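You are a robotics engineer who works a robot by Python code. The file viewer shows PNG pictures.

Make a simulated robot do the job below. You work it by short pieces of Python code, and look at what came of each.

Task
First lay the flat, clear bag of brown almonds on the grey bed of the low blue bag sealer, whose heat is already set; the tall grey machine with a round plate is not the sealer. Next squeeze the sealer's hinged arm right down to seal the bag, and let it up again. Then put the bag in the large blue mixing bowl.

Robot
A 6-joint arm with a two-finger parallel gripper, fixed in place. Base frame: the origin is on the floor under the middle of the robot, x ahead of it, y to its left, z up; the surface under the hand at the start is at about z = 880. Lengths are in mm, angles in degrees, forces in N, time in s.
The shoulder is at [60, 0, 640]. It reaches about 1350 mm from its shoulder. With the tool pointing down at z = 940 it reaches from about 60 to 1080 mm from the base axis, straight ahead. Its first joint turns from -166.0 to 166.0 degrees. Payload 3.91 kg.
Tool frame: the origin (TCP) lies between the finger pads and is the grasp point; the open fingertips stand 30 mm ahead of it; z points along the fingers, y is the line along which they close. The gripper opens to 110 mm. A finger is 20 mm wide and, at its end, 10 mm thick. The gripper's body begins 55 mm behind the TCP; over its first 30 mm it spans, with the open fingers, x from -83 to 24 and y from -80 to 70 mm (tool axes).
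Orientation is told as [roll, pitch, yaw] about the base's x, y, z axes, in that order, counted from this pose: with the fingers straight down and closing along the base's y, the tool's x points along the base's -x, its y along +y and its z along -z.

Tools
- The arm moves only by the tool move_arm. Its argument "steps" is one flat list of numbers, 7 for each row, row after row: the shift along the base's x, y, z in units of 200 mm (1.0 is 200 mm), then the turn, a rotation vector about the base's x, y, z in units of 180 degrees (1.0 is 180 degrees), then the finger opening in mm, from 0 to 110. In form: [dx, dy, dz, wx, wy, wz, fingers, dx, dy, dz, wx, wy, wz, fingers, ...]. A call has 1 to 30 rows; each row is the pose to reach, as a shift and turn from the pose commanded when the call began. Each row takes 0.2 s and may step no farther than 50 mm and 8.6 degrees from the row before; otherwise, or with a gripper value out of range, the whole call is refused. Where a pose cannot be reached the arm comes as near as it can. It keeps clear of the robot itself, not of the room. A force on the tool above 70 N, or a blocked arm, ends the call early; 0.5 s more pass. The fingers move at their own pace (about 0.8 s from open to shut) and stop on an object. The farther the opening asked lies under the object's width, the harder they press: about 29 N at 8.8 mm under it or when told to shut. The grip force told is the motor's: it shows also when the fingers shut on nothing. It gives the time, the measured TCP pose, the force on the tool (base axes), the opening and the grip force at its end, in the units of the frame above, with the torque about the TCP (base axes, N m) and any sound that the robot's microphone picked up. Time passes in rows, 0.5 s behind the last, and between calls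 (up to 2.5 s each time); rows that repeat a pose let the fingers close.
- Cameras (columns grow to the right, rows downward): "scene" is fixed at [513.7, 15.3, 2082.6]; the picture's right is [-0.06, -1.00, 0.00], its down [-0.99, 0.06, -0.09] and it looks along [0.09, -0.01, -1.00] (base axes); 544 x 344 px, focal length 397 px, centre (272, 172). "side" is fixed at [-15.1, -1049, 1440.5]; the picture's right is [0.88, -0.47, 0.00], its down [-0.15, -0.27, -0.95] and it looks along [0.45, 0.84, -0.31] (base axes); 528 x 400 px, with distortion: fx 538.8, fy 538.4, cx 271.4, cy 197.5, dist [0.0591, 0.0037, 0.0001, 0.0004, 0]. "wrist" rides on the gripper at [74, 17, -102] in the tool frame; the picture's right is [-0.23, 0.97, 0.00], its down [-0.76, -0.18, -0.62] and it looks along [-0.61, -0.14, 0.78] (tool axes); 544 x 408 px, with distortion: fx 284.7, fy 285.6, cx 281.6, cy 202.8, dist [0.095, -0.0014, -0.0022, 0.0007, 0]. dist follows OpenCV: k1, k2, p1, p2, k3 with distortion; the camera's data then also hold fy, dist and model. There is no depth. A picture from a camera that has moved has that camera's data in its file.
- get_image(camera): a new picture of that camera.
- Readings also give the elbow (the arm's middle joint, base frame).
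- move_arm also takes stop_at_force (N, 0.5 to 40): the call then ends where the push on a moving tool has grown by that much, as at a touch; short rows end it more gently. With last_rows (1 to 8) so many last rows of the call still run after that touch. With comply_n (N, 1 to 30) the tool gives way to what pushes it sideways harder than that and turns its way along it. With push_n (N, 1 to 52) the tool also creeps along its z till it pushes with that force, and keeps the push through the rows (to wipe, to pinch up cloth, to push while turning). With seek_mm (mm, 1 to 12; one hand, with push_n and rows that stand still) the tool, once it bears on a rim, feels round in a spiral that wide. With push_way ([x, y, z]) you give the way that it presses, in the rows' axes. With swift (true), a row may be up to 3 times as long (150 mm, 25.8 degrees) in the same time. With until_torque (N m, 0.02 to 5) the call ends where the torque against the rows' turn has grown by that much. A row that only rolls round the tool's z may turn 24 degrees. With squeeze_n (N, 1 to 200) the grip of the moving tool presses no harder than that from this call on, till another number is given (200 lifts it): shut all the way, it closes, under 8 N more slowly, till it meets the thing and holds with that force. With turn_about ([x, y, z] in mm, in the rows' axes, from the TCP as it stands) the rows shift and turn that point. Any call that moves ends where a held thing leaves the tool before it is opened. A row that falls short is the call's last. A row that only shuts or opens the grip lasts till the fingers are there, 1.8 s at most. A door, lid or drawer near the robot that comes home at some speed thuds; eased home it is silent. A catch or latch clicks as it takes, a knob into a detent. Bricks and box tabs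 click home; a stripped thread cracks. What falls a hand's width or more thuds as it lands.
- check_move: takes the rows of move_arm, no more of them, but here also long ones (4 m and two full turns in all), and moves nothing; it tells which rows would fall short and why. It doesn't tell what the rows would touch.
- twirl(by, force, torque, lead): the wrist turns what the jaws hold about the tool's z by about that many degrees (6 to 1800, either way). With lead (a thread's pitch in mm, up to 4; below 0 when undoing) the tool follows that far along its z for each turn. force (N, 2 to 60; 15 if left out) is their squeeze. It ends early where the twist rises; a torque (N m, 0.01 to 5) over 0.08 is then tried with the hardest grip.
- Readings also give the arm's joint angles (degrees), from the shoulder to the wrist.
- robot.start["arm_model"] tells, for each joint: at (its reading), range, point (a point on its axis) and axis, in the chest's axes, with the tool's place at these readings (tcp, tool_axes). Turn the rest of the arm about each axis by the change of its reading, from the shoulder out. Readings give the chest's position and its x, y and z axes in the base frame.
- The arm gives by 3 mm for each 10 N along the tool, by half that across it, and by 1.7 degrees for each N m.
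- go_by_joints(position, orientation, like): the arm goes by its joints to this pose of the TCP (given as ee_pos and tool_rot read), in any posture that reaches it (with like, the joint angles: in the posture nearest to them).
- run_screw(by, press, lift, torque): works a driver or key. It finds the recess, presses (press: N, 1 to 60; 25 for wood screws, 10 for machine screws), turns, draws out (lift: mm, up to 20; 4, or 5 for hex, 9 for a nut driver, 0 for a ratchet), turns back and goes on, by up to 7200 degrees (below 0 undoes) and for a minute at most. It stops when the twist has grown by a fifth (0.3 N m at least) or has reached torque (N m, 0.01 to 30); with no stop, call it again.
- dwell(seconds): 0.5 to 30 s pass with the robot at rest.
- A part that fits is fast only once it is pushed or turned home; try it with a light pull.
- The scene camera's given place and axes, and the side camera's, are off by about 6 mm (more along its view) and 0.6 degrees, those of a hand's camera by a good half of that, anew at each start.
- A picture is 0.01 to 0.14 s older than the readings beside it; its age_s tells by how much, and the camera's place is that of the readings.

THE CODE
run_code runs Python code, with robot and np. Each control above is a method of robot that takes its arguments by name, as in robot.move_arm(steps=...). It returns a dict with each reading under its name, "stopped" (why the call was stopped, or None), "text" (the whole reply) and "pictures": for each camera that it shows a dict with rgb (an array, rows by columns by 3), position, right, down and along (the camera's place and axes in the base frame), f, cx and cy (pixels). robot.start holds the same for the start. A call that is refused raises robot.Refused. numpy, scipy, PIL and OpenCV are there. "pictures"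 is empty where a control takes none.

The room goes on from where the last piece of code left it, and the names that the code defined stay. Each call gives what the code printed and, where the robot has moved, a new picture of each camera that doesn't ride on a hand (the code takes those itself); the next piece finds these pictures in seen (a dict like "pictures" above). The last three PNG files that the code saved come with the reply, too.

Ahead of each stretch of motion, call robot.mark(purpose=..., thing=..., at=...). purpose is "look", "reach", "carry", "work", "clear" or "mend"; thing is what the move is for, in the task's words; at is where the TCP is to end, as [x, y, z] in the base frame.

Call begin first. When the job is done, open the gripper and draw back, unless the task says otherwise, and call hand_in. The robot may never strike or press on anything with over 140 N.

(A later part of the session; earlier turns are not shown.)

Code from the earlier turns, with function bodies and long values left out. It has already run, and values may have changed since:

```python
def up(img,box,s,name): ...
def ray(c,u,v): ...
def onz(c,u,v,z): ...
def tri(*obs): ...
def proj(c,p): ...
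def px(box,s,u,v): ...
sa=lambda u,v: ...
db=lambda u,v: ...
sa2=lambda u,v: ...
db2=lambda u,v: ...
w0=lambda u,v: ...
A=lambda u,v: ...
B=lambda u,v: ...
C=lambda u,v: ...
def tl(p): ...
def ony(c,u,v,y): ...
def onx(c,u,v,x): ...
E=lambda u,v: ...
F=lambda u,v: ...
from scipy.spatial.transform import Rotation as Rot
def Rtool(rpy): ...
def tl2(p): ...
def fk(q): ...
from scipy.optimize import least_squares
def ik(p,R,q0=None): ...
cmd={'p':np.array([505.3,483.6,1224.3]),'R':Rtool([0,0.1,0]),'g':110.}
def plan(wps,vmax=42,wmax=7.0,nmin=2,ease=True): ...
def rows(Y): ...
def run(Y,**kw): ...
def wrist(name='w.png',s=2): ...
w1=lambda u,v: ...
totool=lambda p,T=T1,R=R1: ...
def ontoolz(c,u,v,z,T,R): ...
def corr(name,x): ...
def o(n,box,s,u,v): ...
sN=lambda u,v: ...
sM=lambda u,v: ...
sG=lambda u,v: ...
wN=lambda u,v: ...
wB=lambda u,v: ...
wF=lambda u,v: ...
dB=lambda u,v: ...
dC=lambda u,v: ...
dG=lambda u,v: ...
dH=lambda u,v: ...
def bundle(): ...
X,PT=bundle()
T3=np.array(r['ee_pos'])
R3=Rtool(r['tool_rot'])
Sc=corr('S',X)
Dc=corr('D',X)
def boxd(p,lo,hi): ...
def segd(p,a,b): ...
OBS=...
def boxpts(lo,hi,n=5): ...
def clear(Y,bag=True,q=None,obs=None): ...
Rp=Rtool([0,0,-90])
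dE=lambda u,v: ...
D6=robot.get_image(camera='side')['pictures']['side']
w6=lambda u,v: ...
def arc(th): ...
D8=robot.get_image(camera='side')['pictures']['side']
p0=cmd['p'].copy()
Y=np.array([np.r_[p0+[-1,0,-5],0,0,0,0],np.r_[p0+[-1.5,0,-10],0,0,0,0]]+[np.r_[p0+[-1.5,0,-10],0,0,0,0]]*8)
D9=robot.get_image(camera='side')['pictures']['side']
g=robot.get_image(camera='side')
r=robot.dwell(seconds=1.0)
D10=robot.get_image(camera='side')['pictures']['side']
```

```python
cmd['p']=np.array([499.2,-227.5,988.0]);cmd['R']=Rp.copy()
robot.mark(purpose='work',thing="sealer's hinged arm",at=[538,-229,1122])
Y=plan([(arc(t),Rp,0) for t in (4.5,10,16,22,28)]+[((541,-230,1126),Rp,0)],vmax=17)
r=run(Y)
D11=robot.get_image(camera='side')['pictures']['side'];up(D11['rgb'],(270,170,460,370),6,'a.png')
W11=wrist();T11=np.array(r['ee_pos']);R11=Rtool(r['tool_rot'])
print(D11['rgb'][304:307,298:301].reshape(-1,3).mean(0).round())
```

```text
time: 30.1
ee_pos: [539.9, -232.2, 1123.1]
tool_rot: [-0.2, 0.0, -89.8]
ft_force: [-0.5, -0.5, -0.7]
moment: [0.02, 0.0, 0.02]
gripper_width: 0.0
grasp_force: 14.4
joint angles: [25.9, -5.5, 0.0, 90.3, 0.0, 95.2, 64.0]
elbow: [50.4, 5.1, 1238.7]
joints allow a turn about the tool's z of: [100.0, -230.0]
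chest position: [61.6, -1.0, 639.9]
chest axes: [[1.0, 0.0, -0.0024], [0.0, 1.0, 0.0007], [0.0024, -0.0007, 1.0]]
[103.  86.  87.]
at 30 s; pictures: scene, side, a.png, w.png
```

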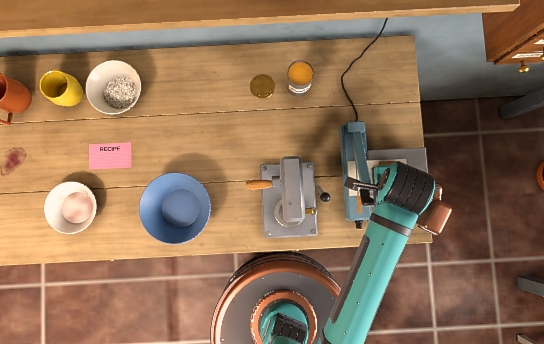

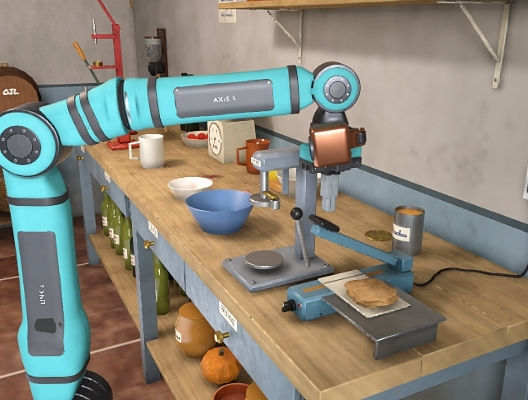

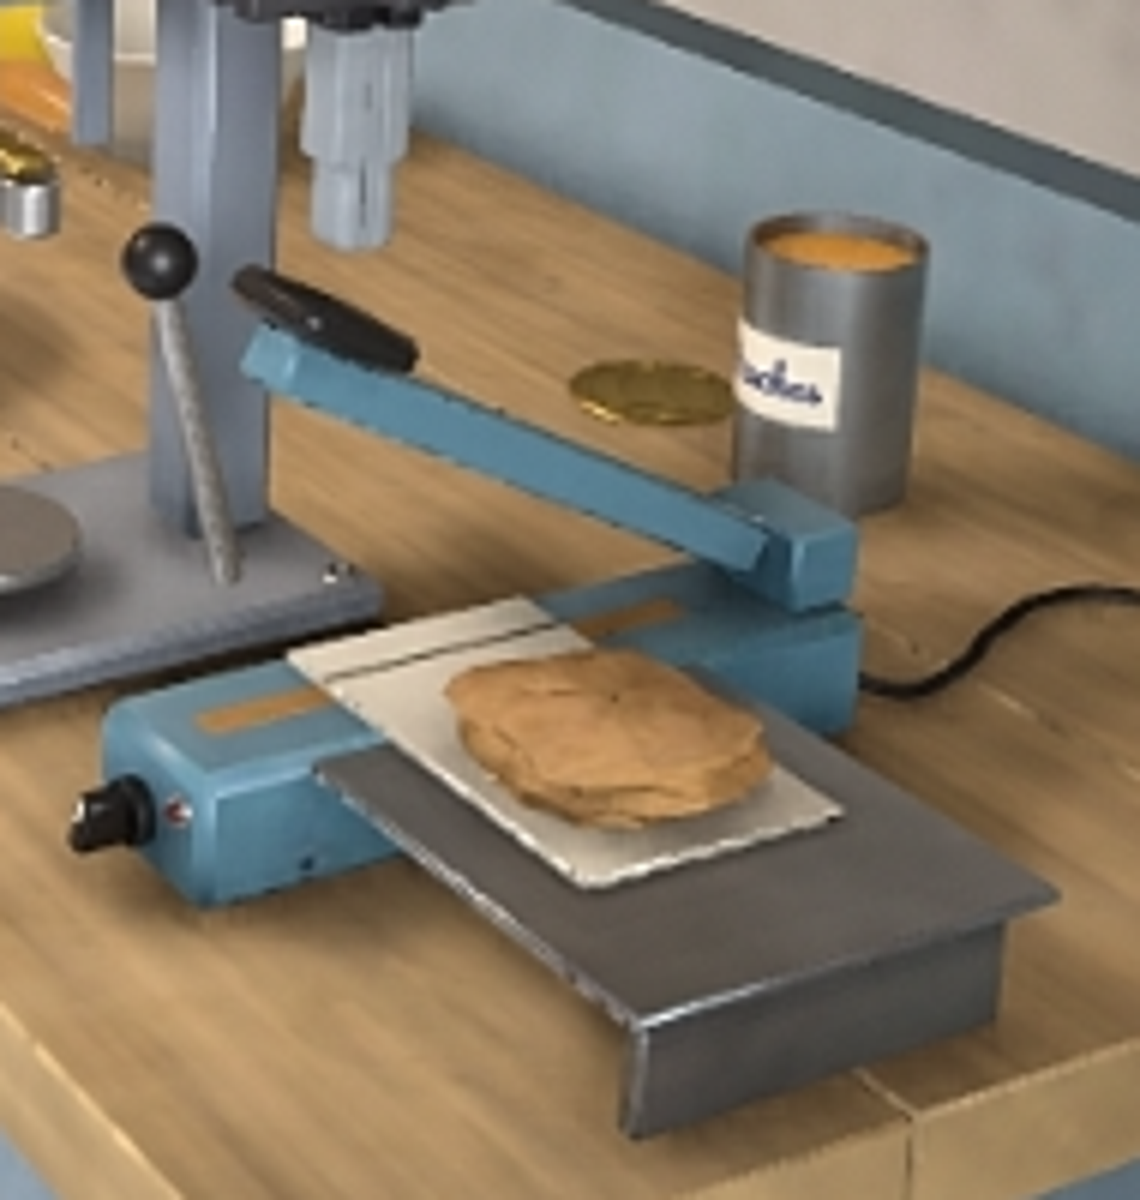

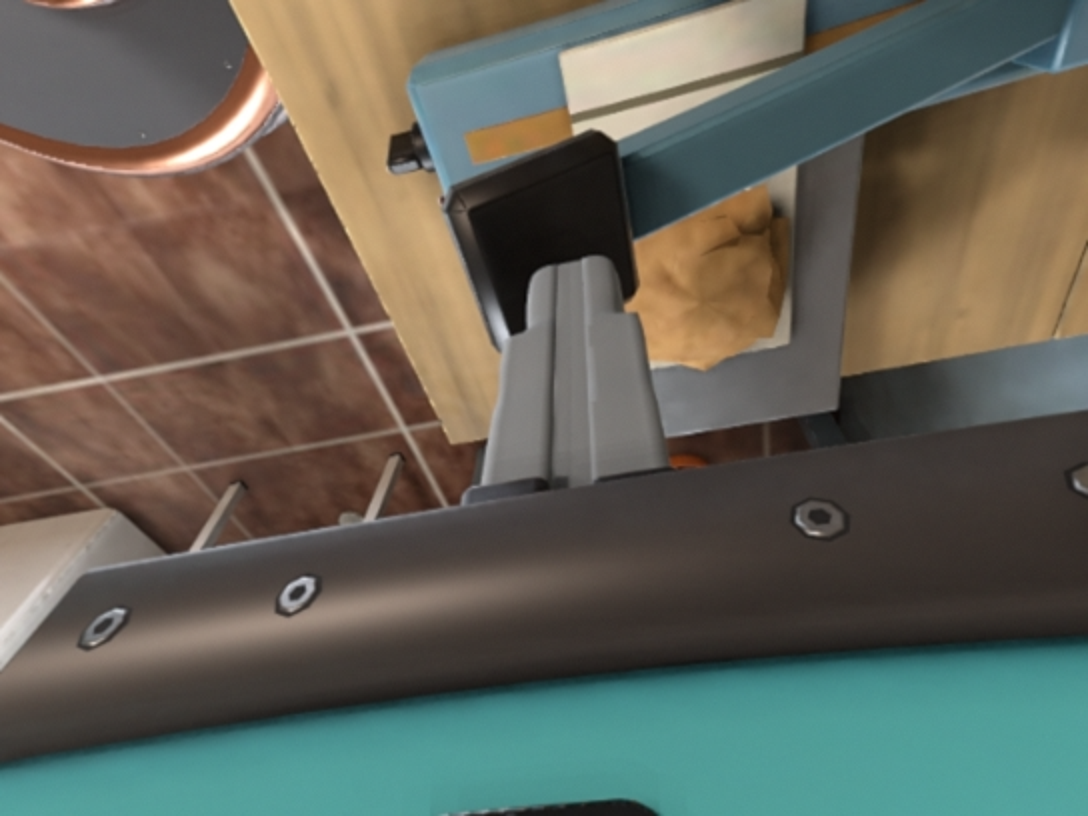

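```python
up(D11['rgb'],(175,175,265,245),12,'a.png')
up(seen['scene']['rgb'],(130,163,220,253),11,'b.png')
def ontooly(c,u,v,y,T,R):
    o,d=ray(c,u,v);o=R.T@(o-T);d=R.T@d;return (o+d*(y-o[1])/d[1]).round(1)
for n,a,y in [('house bot in',(620,468),-70),('house bot',(700,478),-80),('house bot out',(773,420),-20),('grey box',(583,497),-35),('rail',(528,535),-50),('green',(537,480),-58),('cam bot',(222,378),10),('finger',(455,760),-45)]:
    print(n,ontooly(Dc,*px((290,90),8,*a),y,T3,R3))
print('bag',[onz(Dc,*dE(*a),932.5).round(1) for a in [(286,653),(587,886),(845,812),(522,595)]])
```

```text
house bot in [-49.2 -70.  -82. ]
house bot [-75.2 -80.  -81.1]
house bot out [-107.3  -20.   -88.8]
grey box [-40.9 -35.  -63.6]
rail [-20.9 -50.  -53.2]
green [-22.3 -58.  -74.8]
cam bot [ 86.3  10.  -95.8]
finger [  0.6 -45.   31.2]
bag [array([ 538.4, -200. ,  932.5]), array([ 535.1, -370.6,  932.5]), array([ 633.4, -372. ,  932.5]), array([ 637.7, -200.5,  932.5])]
at 30 s; pictures: a.png, b.png
```

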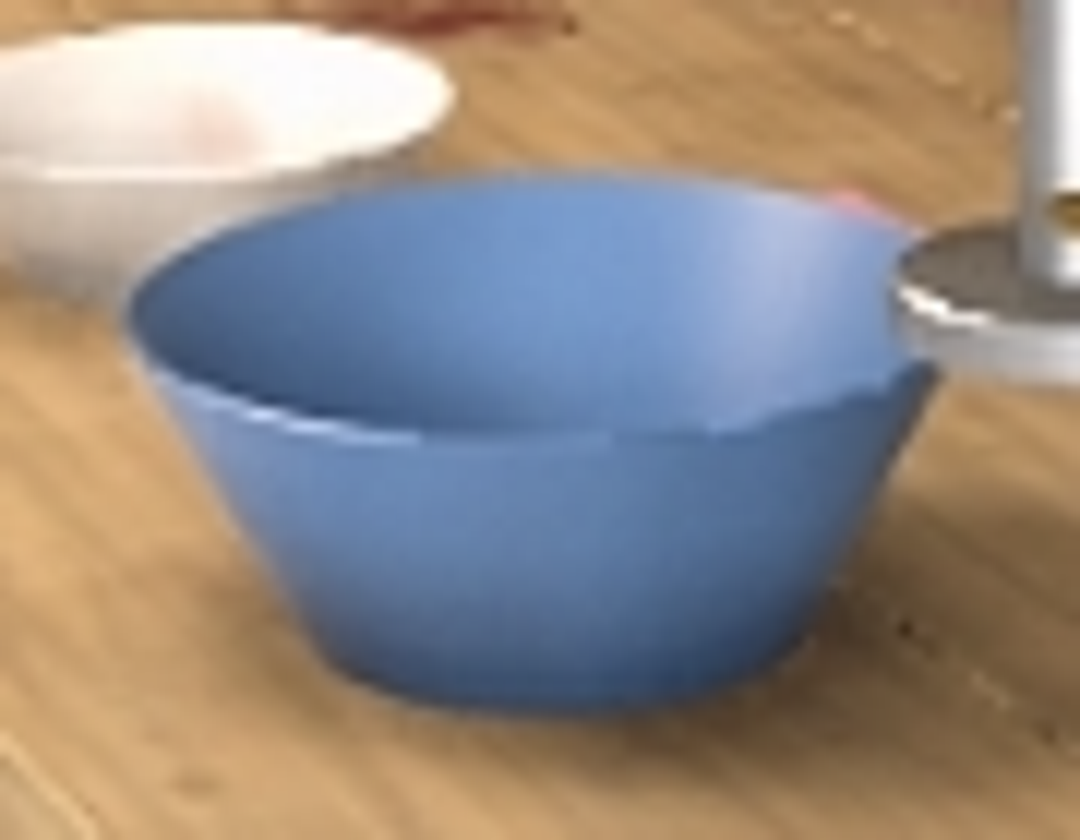

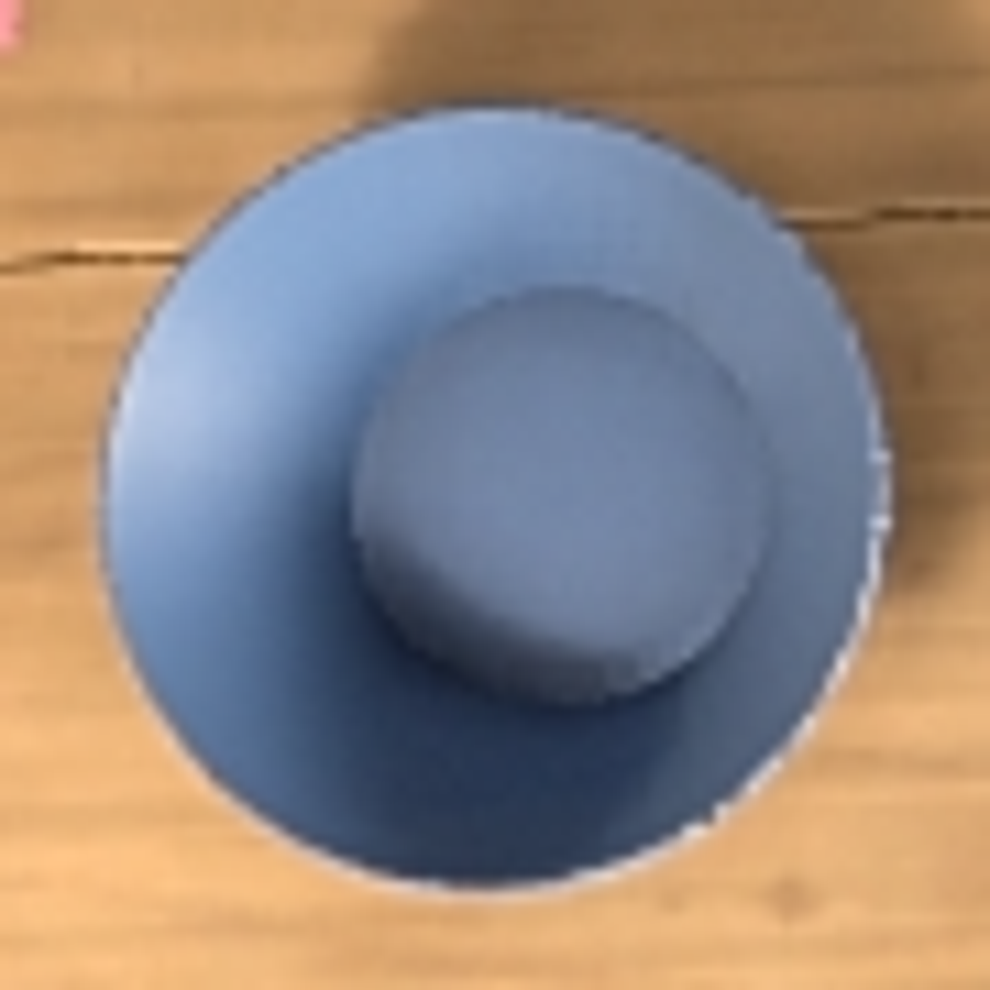

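```python
W0c=corr('W0',X)
rim=[(Sc,)+px((130,163),11,*a) for a in [(98,500),(893,500),(495,101),(490,897),(210,222),(775,215),(215,782),(775,782)]]+[(Dc,)+px((175,175),12,*a) for a in [(124,315),(560,172),(540,445),(270,420),(300,207)]]+[(W0c,)+px((0,0),2,*a) for a in [(91,125),(200,12),(446,240),(200,305),(350,75)]]
f=lambda x:[np.linalg.norm(onz(*a,x[2])[:2]-x[:2])-x[3] for a in rim]
s=least_squares(f,[532,290,965,100]);print(s.x.round(1),s.fun.round(1));BW=s.x
flo=[(Sc,)+px((130,163),11,*a) for a in [(350,497),(772,497),(560,286),(560,708)]]+[(W0c,)+px((0,0),2,*a) for a in [(238,140),(300,86),(407,195),(345,250)]]
f=lambda x:[np.linalg.norm(onz(*a,x[2])[:2]-x[:2])-x[3] for a in flo]
s=least_squares(f,[532,290,885,56]);print(s.x.round(1),s.fun.round(1));BF=s.x
Rr=BW[3]-3;Hh=BW[2]-884;Rb=BF[3]
for h in (0,5,10,15,20,25):
    rr=Rb+(Rr-Rb)*h/Hh;x0=-np.sqrt(rr**2-49.5**2);x1=np.sqrt(Rr**2-49.5**2);ph=np.arctan2(Hh-h,x1-x0)
    ex=np.array([np.cos(ph),np.sin(ph)]);ez=np.array([-np.sin(ph),np.cos(ph)])
    t=np.array([x0,h])+58*ex+38*ez
    out=[]
    for (a,b,yy) in [(-49,-80,-70),(-75,-80,-70),(-90,-80,-40),(-107,-84,-20),(-42,-62,-35),(-23,-52,72),(-10,-45,70)]:
        p=t+a*ex-b*ez;rad=np.hypot(p[0],yy);out.append(round(float(np.hypot(rad-BW[3],p[1]-Hh)))*(1 if p[1]>Hh else -1))
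    print(h,'tilt',np.degrees(ph).round(1),'tcp',t.round(1),'mouth',(np.array([x0,h])+169*ex).round(0),'rim dist',out)
```

```text
[531.2 291.1 961.2  99.8] [ 0.4  0.7 -0.7  1.1  0.7 -1.1  0.   2.2 -0.7  2.2  1.3  1.  -0.1 -2.3
 -0.7  0.1 -1.1 -3. ]
[531.1 292.7 883.7  56.6] [ 0.2  0.6 -0.8  1.   0.2 -1.9  1.  -0.4]
0 tilt 34.9 tcp [-1.6 64.4] mouth [111.  97.] rim dist [28, 31, 28, -39, 24, 20, 28]
5 tilt 32.0 tcp [-3.4 68. ] mouth [111.  95.] rim dist [35, 36, 31, 41, 29, 26, 32]
10 tilt 29.2 tcp [-4.9 71.5] mouth [111.  93.] rim dist [42, 41, 35, 44, 34, 31, 36]
15 tilt 26.6 tcp [-6.3 74.9] mouth [110.  91.] rim dist [49, 47, 41, 48, 40, 36, 40]
20 tilt 24.0 tcp [-7.6 78.3] mouth [109.  89.] rim dist [55, 53, 47, 54, 45, 41, 44]
25 tilt 21.6 tcp [-8.9 81.7] mouth [108.  87.] rim dist [62, 59, 54, 60, 51, 46, 48]
at 30 s; pictures: none, as the robot has not moved
```

```python
cmd['p']=np.array([541.3,-230.5,1123.0]);cmd['R']=Rp.copy();cmd['g']=0
Gc=np.array([588.8,-312,967.0])
wps=[((560,-275,1122),Rp,70),((583,-310,1075),Rp,108),((588.8,-312,1005),Rp,108),(Gc,Rp,108)]
Y=plan(wps,vmax=28);print(clear(Y,bag=False));print(Y.round(0).tolist())
robot.mark(purpose='reach',thing='bag of almonds',at=[587,-313,968])
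Y=np.vstack([Y,Y[-1:],np.r_[Y[-1,:6],0][None]])
r=run(Y,squeeze_n=20)
W12=wrist();T12=np.array(r['ee_pos']);R12=Rtool(r['tool_rot'])
D12=robot.get_image(camera='side')['pictures']['side'];up(D12['rgb'],(270,170,460,370),6,'a.png')
```

```text
{('fing', 'sealarm'): (25, 0), ('fing', 'pad'): (-2, 1), ('body', 'pad'): (32, 6), ('body', 'sealarm'): (44, 7), ('cam', 'pad'): (30, 8), ('wrist', 'pad'): (25, 9), ('cam', 'sealarm'): (22, 9), ('fore', 'pad'): (39, 9), ('wrist', 'sealarm'): (45, 9)}
[[545.0, -240.0, 1123.0, 0.0, 0.0, 0.0, 15.0], [552.0, -257.0, 1123.0, 0.0, 0.0, 0.0, 45.0], [564.0, -282.0, 1120.0, 0.0, 0.0, 0.0, 78.0], [575.0, -299.0, 1102.0, 0.0, 0.0, 0.0, 98.0], [582.0, -310.0, 1078.0, 0.0, 0.0, 0.0, 108.0], [586.0, -311.0, 1051.0, 0.0, 0.0, 0.0, 108.0], [588.0, -312.0, 1023.0, 0.0, 0.0, 0.0, 108.0], [589.0, -312.0, 996.0, 0.0, 0.0, 0.0, 108.0], [589.0, -312.0, 977.0, 0.0, 0.0, 0.0, 108.0], [589.0, -312.0, 967.0, 0.0, 0.0, 0.0, 108.0]]
time: 33.8
ee_pos: [586.3, -314.4, 967.7]
tool_rot: [0.1, 0.0, -90.0]
ft_force: [-1.6, 0.2, 2.1]
mean force: [-0.12, 0.09, 0.7]
moment: [0.01, -0.12, 0.03]
gripper_width: 78.2
grasp_force: 8.4
joint angles: [30.8, 1.6, 0.0, 99.0, 0.1, 79.2, 59.0]
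elbow: [112.4, -29.6, 1230.2]
joints allow a turn about the tool's z of: [110.0, -230.0]
chest position: [61.8, -1.2, 639.9]
chest axes: [[1.0, 0.0, -0.0027], [0.0, 1.0, 0.0011], [0.0027, -0.0011, 1.0]]
at 34 s; pictures: scene, side, w.png, a.png
```

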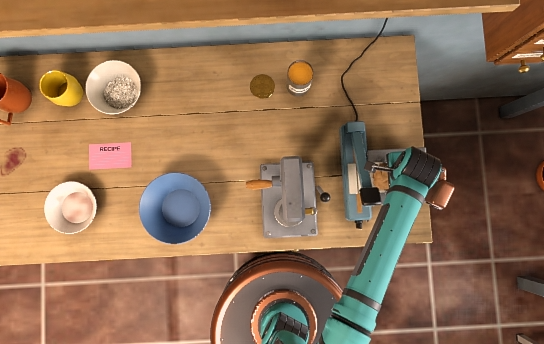

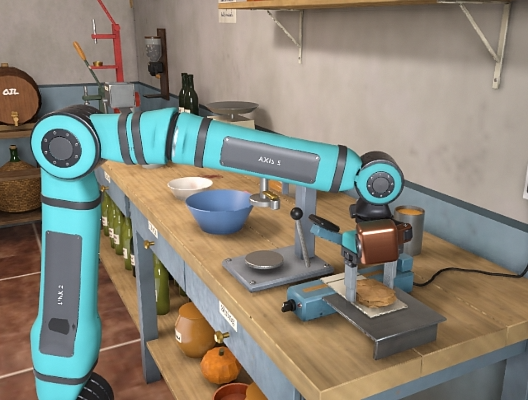

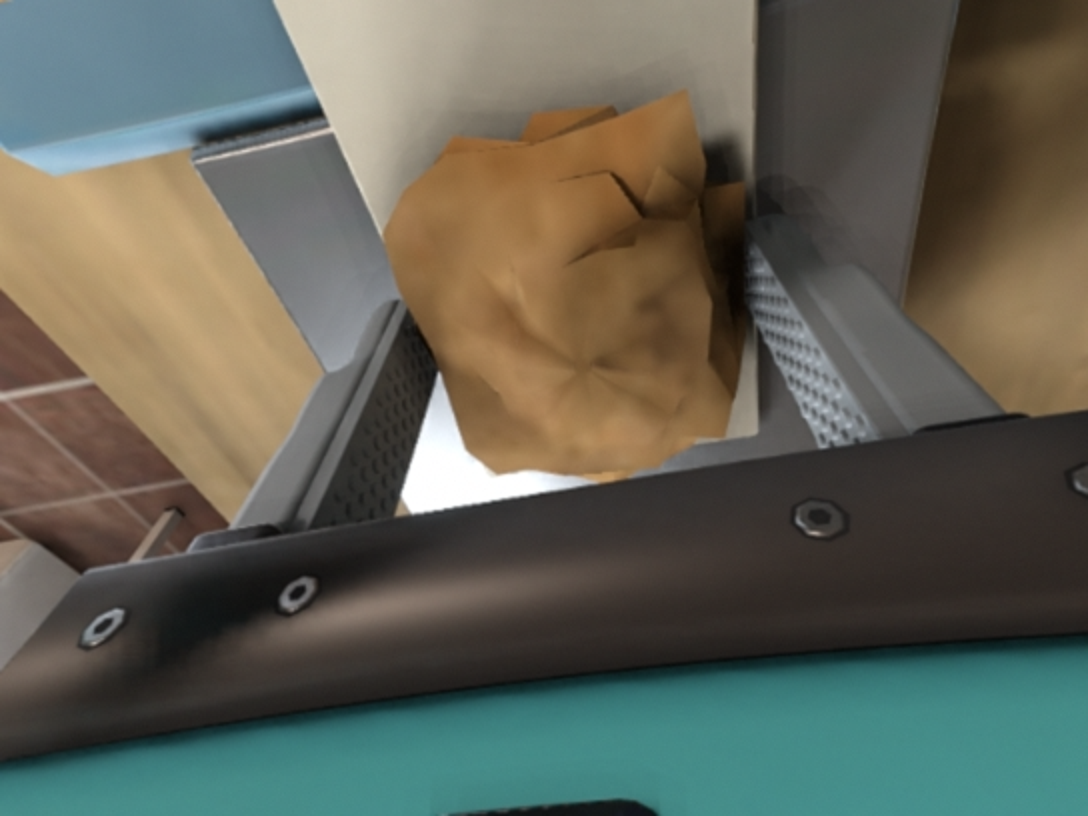

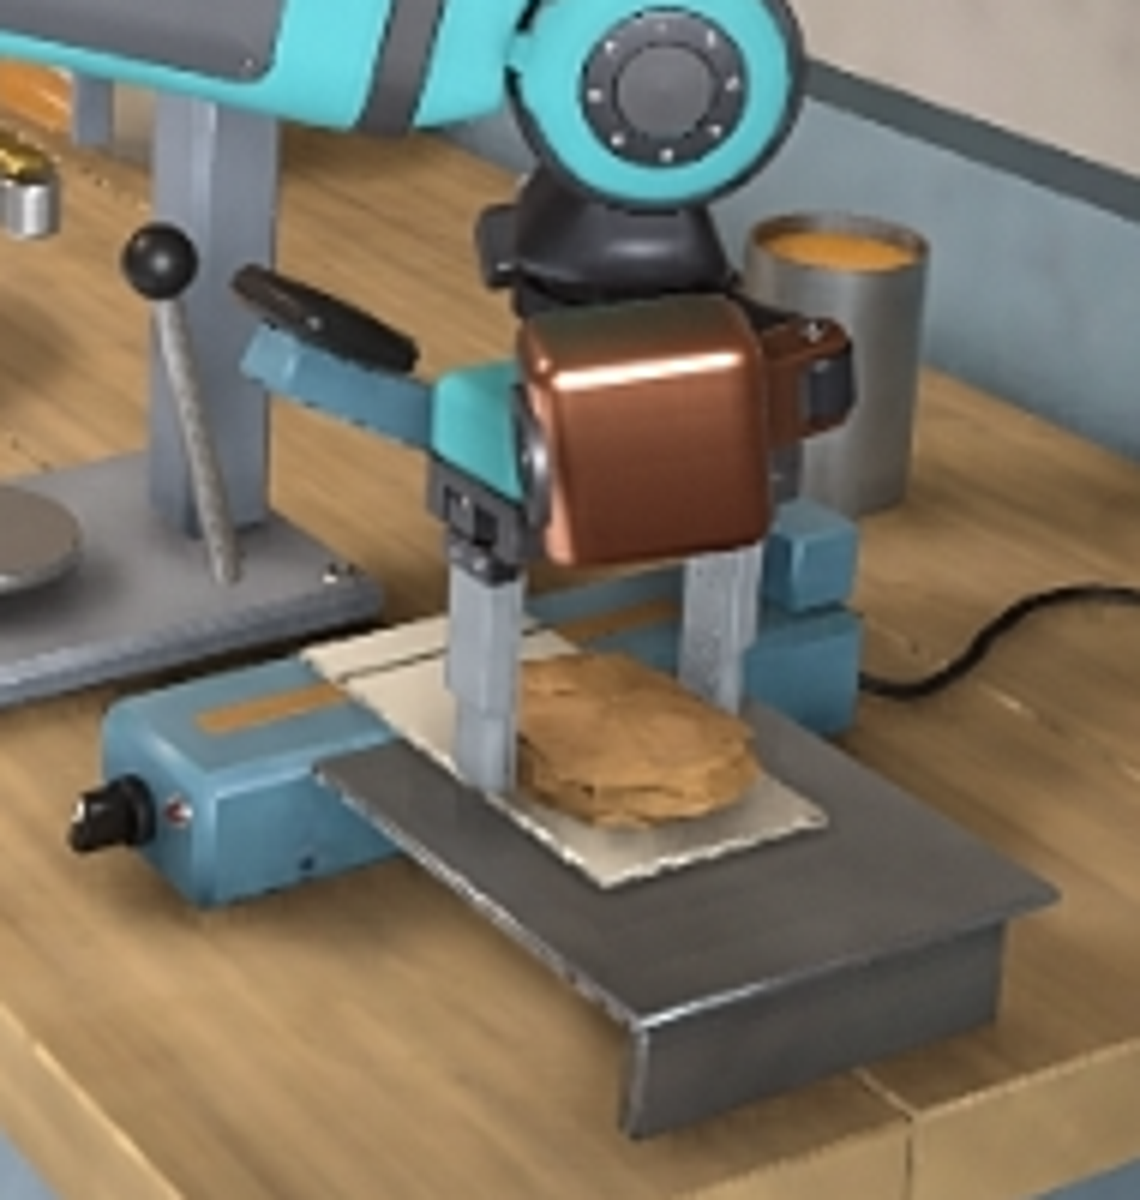

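```python
def Rtilt(yaw,t):
    R=Rtool([0,0,yaw]); 
    Rn=Rot.from_rotvec(R[:,1]*np.radians(t)).as_matrix()@R
    assert t==0 or Rn[2,0]>0
    return Rn
def bowlrim(p): return np.hypot(np.hypot(p[:,0]-531,p[:,1]-292)-100,p[:,2]-961)
OB2=dict(OBS);OB2['rim']=bowlrim
for yaw in (-90,-70,-50,-30):
    m=np.array([np.cos(np.radians(180+yaw)),np.sin(np.radians(180+yaw)),0])
    Pf=np.array([531,292,884+67])-3*m
    wps=[((588.8,-325,978),Rp,0),((589,-372,992),Rp,0),((588,-382,1060),Rp,0),((583,-345,1165),Rp,0),((572,-215,1245),Rtilt(-90+(yaw+90)*.2,3),0),((555,-10,1262),Rtilt(-90+(yaw+90)*.5,12),0),((538,205,1205),Rtilt(-90+(yaw+90)*.85,24),0),(Pf+[0,-5,130],Rtilt(yaw,31),0),(Pf+[0,0,50],Rtilt(yaw,33),0)]
    Y=plan(wps+[(Pf,Rtilt(yaw,33),0)],vmax=44)
    print(yaw,len(Y),clear(Y,obs=OB2),ik(Pf,Rtilt(yaw,33),[-30,0,0,100,0,80,-yaw+30]).round(0))
```

```text
-90 28 {('body', 'pad'): (43, 0), ('cam', 'sealarm'): (31, 0), ('cam', 'pad'): (30, 0), ('bag', 'sealarm'): (22, 1), ('wrist', 'pad'): (38, 0), ('bag', 'pad'): (10, 4), ('bag', 'presstop'): (30, 16), ('bag', 'presscol'): (29, 16), ('bag', 'rim'): (4, 27), ('house', 'presshandle'): (37, 26), ('fing', 'rim'): (35, 27), ('body', 'rim'): (9, 27), ('house', 'rim'): (11, 27)} [-21.  -8.   0. 114.  34.  65.  98.]
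-70 28 {('body', 'pad'): (43, 0), ('cam', 'sealarm'): (31, 0), ('cam', 'pad'): (30, 0), ('bag', 'sealarm'): (22, 1), ('wrist', 'pad'): (38, 0), ('bag', 'pad'): (10, 4), ('bag', 'presstop'): (29, 16), ('bag', 'presscol'): (29, 16), ('bag', 'rim'): (4, 27), ('house', 'presshandle'): (23, 26), ('fing', 'rim'): (35, 27), ('body', 'rim'): (9, 27), ('house', 'rim'): (11, 27)} [-20.  -4.  -0. 111.  34.  76.  81.]
-50 28 {('body', 'pad'): (43, 0), ('cam', 'sealarm'): (31, 0), ('cam', 'pad'): (30, 0), ('bag', 'sealarm'): (22, 1), ('wrist', 'pad'): (38, 0), ('bag', 'pad'): (10, 4), ('bag', 'presstop'): (29, 16), ('bag', 'presscol'): (30, 16), ('house', 'presshandle'): (5, 26), ('bag', 'rim'): (4, 27), ('fing', 'rim'): (35, 27), ('body', 'rim'): (9, 27), ('house', 'rim'): (11, 27)} [-21.  -0.   0. 107.  31.  86.  65.]
-30 28 {('body', 'pad'): (43, 0), ('cam', 'sealarm'): (31, 0), ('cam', 'pad'): (30, 0), ('bag', 'sealarm'): (22, 1), ('wrist', 'pad'): (38, 0), ('bag', 'pad'): (10, 4), ('bag', 'presstop'): (29, 16), ('bag', 'presscol'): (29, 16), ('bag', 'rim'): (4, 27), ('fing', 'rim'): (35, 27), ('body', 'rim'): (9, 27), ('house', 'rim'): (11, 27)} [-22.   3.   0. 103.  26.  95.  50.]
at 34 s; pictures: none, as the robot has not moved
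```

```python
yaw=-27;tilt=32
m=np.array([np.cos(np.radians(180+yaw)),np.sin(np.radians(180+yaw)),0])
Pf=np.array([531,292,884+68.])-3.4*m
Rf=Rtilt(yaw,tilt)
wps=[((589,-326,978),Rp,0),((592,-376,992),Rp,0),((598,-392,1060),Rp,0),((594,-355,1170),Rp,0),((578,-220,1252),Rtilt(-78,3),0),((557,-10,1272),Rtilt(-58,12),0),((540,210,1220),Rtilt(-36,24),0),(Pf+[0,-5,140],Rtilt(yaw,30),0),(Pf+[0,0,50],Rf,0)]
Y=plan(wps,vmax=42);c=clear(Y,obs=OB2);print(len(Y),c,Pf)
print(robot.check_move(steps=rows(Y))['text'])
if min(v[0] for v in c.values())>=18 and len(Y)<=30:
    robot.mark(purpose='carry',thing='bag of almonds',at=Pf.round().tolist())
    r=run(Y)
    W13=wrist();T13=np.array(r['ee_pos']);R13=Rtool(r['tool_rot'])
    D13=robot.get_image(camera='side')['pictures']['side'];up(D13['rgb'],(165,110,305,250),7,'a.png')
    S13=robot.get_image(camera='scene')['pictures']['scene'];up(S13['rgb'],(120,130,260,260),7,'b.png')
```

```text
29 {('body', 'pad'): (43, 0), ('cam', 'sealarm'): (30, 0), ('cam', 'pad'): (30, 0), ('bag', 'sealarm'): (22, 1), ('wrist', 'pad'): (38, 0), ('bag', 'pad'): (20, 5), ('bag', 'presstop'): (37, 18), ('bag', 'presscol'): (42, 18), ('bag', 'rim'): (40, 27), ('fing', 'rim'): (41, 28)} [534.02942218 290.4564323  952.        ]
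would fall short: row 15, 16, 17, 18, 19, 20, 21, 22 (row 15: joint 5 at its end (1 is at the shoulder); short by 10.0 mm and 2.0 degrees; another posture of the arm reaches the last pose)
time: 38.2
ee_pos: [562.0, -82.5, 1266.1]
tool_rot: [0.5, 8.2, -64.7]
ft_force: [0.7, -0.3, -1.5]
moment: [0.02, 0.0, -0.02]
gripper_width: 68.9
grasp_force: 16.2
joint angles: [12.0, -2.1, 0.0, 71.3, 7.5, 115.0, 55.7]
elbow: [84.9, -4.8, 1233.6]
out of reach, approached as far as the arm can: row 15 (row 15: joint 5 at its end (1 is at the shoulder); short by 10.0 mm and 1.0 degrees)
joints allow a turn about the tool's z of: [80.0, -190.0]
chest position: [61.9, -0.8, 639.9]
chest axes: [[1.0, 0.0, -0.0028], [0.0, 1.0, 0.0004], [0.0028, -0.0004, 1.0]]
at 38 s; pictures: scene, side, w.png, a.png, b.png
```

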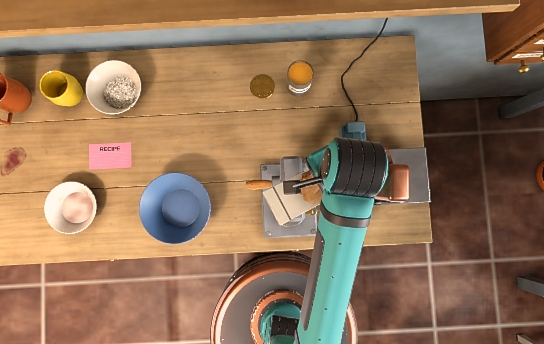

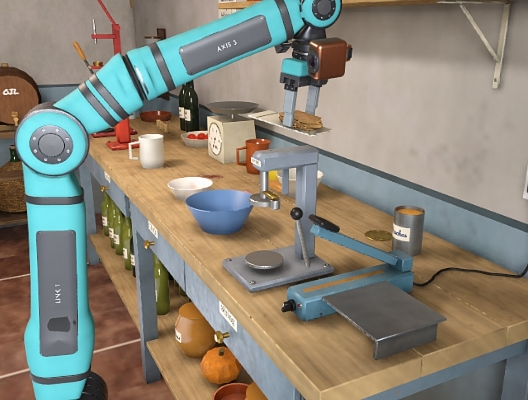

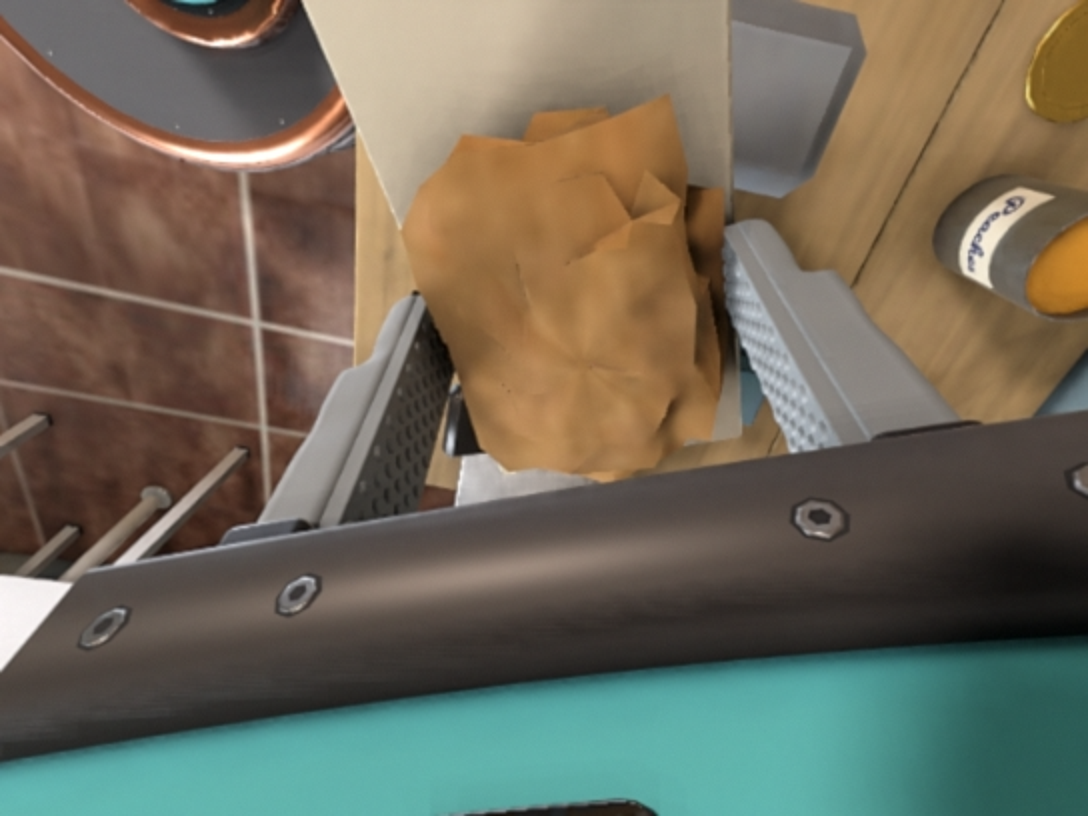

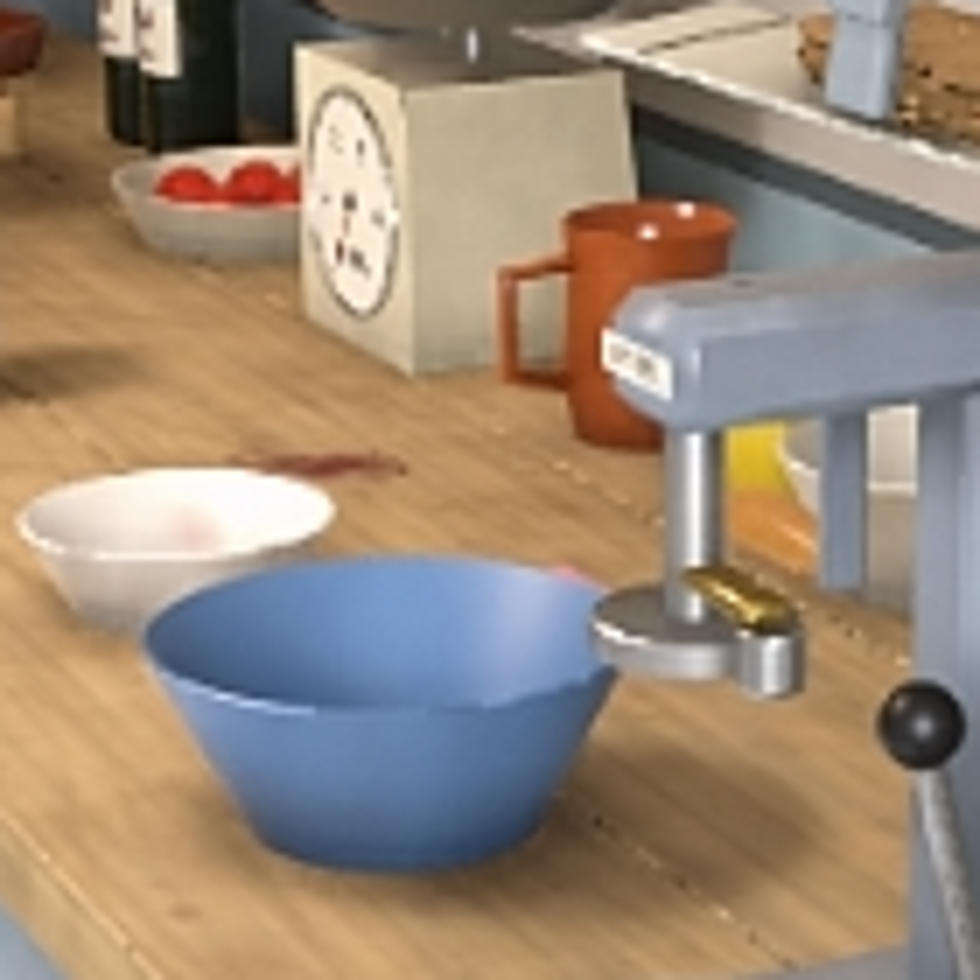

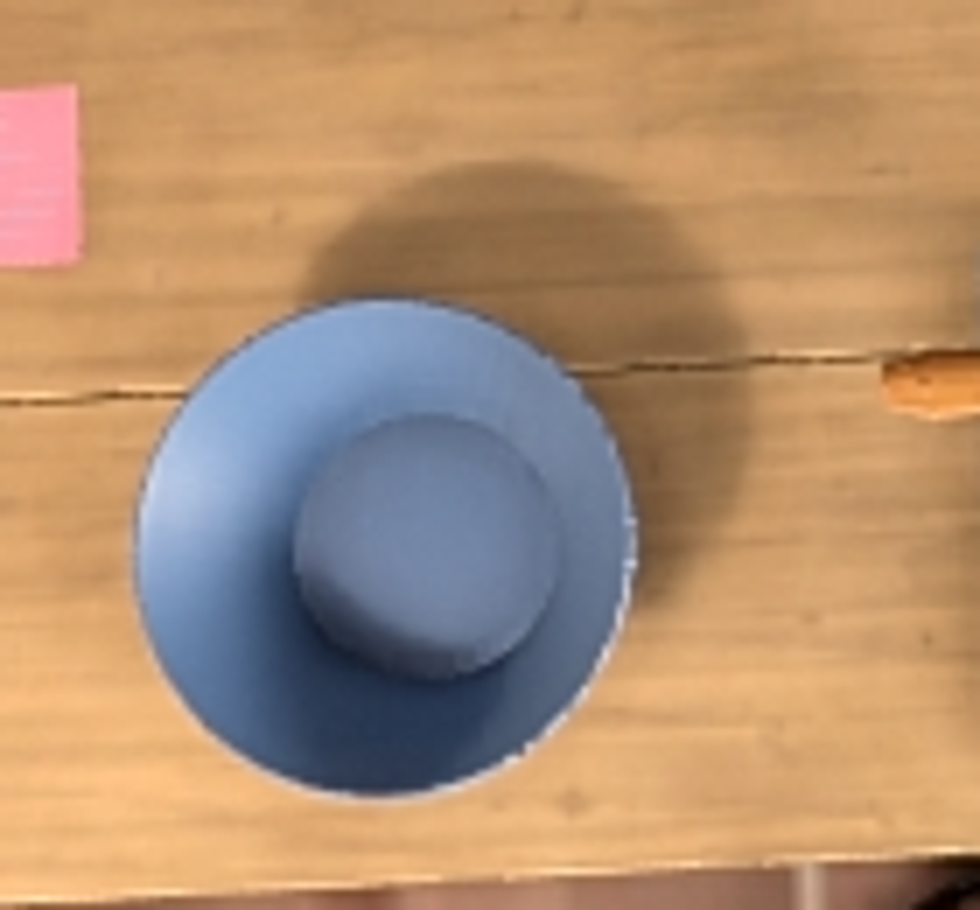

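```python
print(Y[13:16].round(1))
print(robot.check_move(steps=[0,0,0,0,0,0,0])['text'])
print(cmd)
wps=[((556,40,1252),Rtilt(-60,8),0),((543,215,1205),Rtilt(-48,13),0),(Pf+[1,-6,150],Rtilt(-35,22),0),(Pf+[0,0,50],Rf,0)]
Y=plan(wps,vmax=42);c=clear(Y,obs=OB2);print(len(Y),c)
q=np.array(r['joint angles']);J=[]
for y in Y:
    q=ik(y[:3],Rot.from_rotvec(y[3:6],degrees=True).as_matrix()@cmd['R'],q);J.append(q[5].round(1))
print(J)
print(robot.check_move(steps=rows(Y))['text'])
```

```text
[[ 566.5 -110.6 1267.     7.1    1.5   22.3    0. ]
 [ 562.5  -70.1 1270.1    9.     2.2   26.1    0. ]
 [ 558.7  -29.6 1271.8   10.8    3.    30.     0. ]]
every row is in reach
{'p': array([ 534.02942218,  290.4564323 , 1002.        ]), 'R': array([[-7.55616387e-01,  4.53990500e-01, -4.72161522e-01],
       [ 3.85005779e-01,  8.91006524e-01,  2.40578312e-01],
       [ 5.29919264e-01, -7.66233156e-17, -8.48048096e-01]]), 'g': 0.0}
21 {('fing', 'rim'): (36, 0), ('bag', 'rim'): (7, 1), ('house', 'presshandle'): (5, 2), ('body', 'presshandle'): (43, 2), ('house', 'presscol'): (0, 4), ('house', 'presstop'): (0, 4), ('body', 'presscol'): (34, 6), ('bag', 'presshandle'): (13, 5), ('body', 'presstop'): (27, 5), ('bag', 'presstop'): (0, 7), ('bag', 'presscol'): (2, 8), ('bag', 'brass'): (35, 6), ('fing', 'presstop'): (22, 8), ('fing', 'presscol'): (44, 8)}
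[np.float64(100.9), np.float64(101.8), np.float64(103.1), np.float64(104.4), np.float64(105.8), np.float64(107.2), np.float64(108.5), np.float64(109.9), np.float64(111.3), np.float64(112.4), np.float64(111.7), np.float64(110.8), np.float64(109.7), np.float64(108.5), np.float64(106.9), np.float64(105.1), np.float64(103.3), np.float64(101.9), np.float64(101.0), np.float64(100.6), np.float64(100.5)]
would fall short: row 3, 4, 5, 6, 7, 8, 9, 10, 11, 12, 13, 14, 15, 16, 17, 18 (row 3: joint 5 at its end (1 is at the shoulder); short by 42.0 mm and 4.0 degrees; another posture of the arm reaches the last pose)
at 38 s; pictures: scene, side
```

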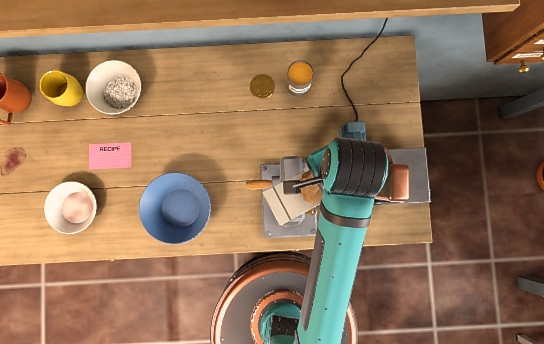

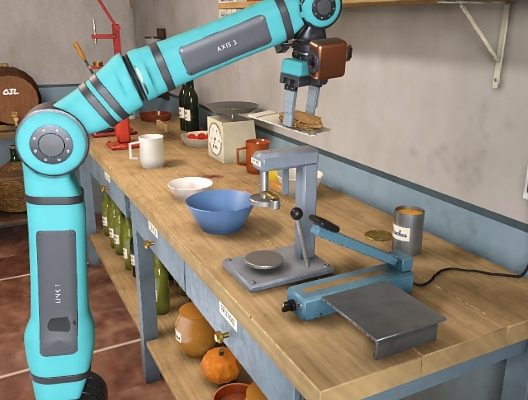

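```python
cmd['p']=np.array(r['ee_pos'])+[1.5,1.0,0];cmd['R']=Rtool(r['tool_rot'])
Y=plan(wps,vmax=42);c=clear(Y,obs=OB2);print(len(Y),c)
q=np.array(r['joint angles']);J=[]
for y in Y:
    q=ik(y[:3],Rot.from_rotvec(y[3:6],degrees=True).as_matrix()@cmd['R'],q);J.append(float(q[5].round(1)))
print(J);print(Y.round(0).tolist())
print(robot.check_move(steps=rows(Y))['text'])
```

```text
15 {('bag', 'presstop'): (26, 4), ('bag', 'presscol'): (28, 4), ('bag', 'rim'): (39, 13), ('fing', 'rim'): (41, 14)}
[114.7, 114.2, 113.4, 112.5, 111.7, 110.8, 109.8, 108.6, 107.0, 105.2, 103.3, 101.9, 101.0, 100.6, 100.5]
[[563.0, -67.0, 1265.0, -0.0, 0.0, 0.0, 0.0], [561.0, -39.0, 1263.0, -0.0, 0.0, 1.0, 0.0], [559.0, 1.0, 1258.0, -0.0, 0.0, 3.0, 0.0], [556.0, 42.0, 1252.0, -0.0, 0.0, 5.0, 0.0], [553.0, 82.0, 1245.0, -0.0, 1.0, 7.0, 0.0], [550.0, 121.0, 1237.0, 1.0, 1.0, 9.0, 0.0], [548.0, 161.0, 1227.0, 2.0, 2.0, 12.0, 0.0], [544.0, 199.0, 1213.0, 3.0, 3.0, 15.0, 0.0], [541.0, 233.0, 1191.0, 5.0, 4.0, 19.0, 0.0], [538.0, 259.0, 1161.0, 7.0, 6.0, 23.0, 0.0], [536.0, 279.0, 1125.0, 9.0, 8.0, 27.0, 0.0], [535.0, 286.0, 1085.0, 11.0, 11.0, 31.0, 0.0], [534.0, 289.0, 1045.0, 14.0, 14.0, 34.0, 0.0], [534.0, 290.0, 1016.0, 16.0, 16.0, 36.0, 0.0], [534.0, 290.0, 1002.0, 17.0, 17.0, 37.0, 0.0]]
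every row is in reach
at 38 s; pictures: scene, side
```

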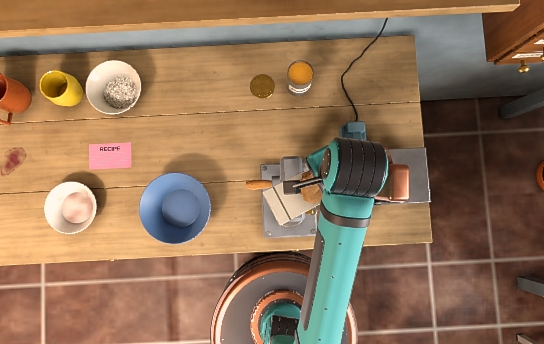

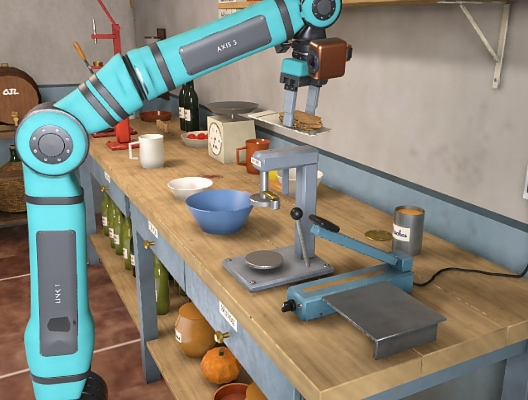

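```python
wps=[((556,70,1258),Rtilt(-60,7.5),0),((543,225,1205),Rtilt(-48,13),0),(Pf+[1,-4,150],Rtilt(-35,22),0),(Pf+[0,0,50],Rf,0)]
Y=plan(wps,vmax=42);c=clear(Y,obs=OB2);print(len(Y),c)
ck=robot.check_move(steps=rows(Y))['text'];print(ck)
if 'every row' in ck and min(v[0] for v in c.values())>=25:
    robot.mark(purpose='carry',thing='bag of almonds',at=Pf.round().tolist())
    r=run(Y)
    W13=wrist();T13=np.array(r['ee_pos']);R13=Rtool(r['tool_rot'])
    D13=robot.get_image(camera='side')['pictures']['side'];up(D13['rgb'],(165,110,305,250),7,'a.png')
    S13=robot.get_image(camera='scene')['pictures']['scene'];up(S13['rgb'],(120,130,260,260),7,'b.png')
```

```text
15 {('bag', 'presstop'): (38, 4), ('bag', 'presscol'): (39, 4), ('bag', 'rim'): (39, 13), ('fing', 'rim'): (41, 14)}
every row is in reach
time: 42.6
ee_pos: [532.6, 291.2, 1002.9]
tool_rot: [-0.3, 32.0, -27.4]
ft_force: [0.3, -0.1, -2.2]
moment: [-0.03, -0.01, -0.01]
gripper_width: 68.9
grasp_force: 15.9
joint angles: [-23.1, 2.1, 0.0, 98.1, 24.3, 100.6, 50.4]
elbow: [124.6, 27.1, 1232.7]
joints allow a turn about the tool's z of: [120.0, -220.0]
chest position: [61.3, 0.9, 639.7]
chest axes: [[1.0, 0.0, -0.0031], [0.0, 1.0, -0.0009], [0.0031, 0.0009, 1.0]]
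at 43 s; pictures: scene, side, w.png, a.png, b.png
```

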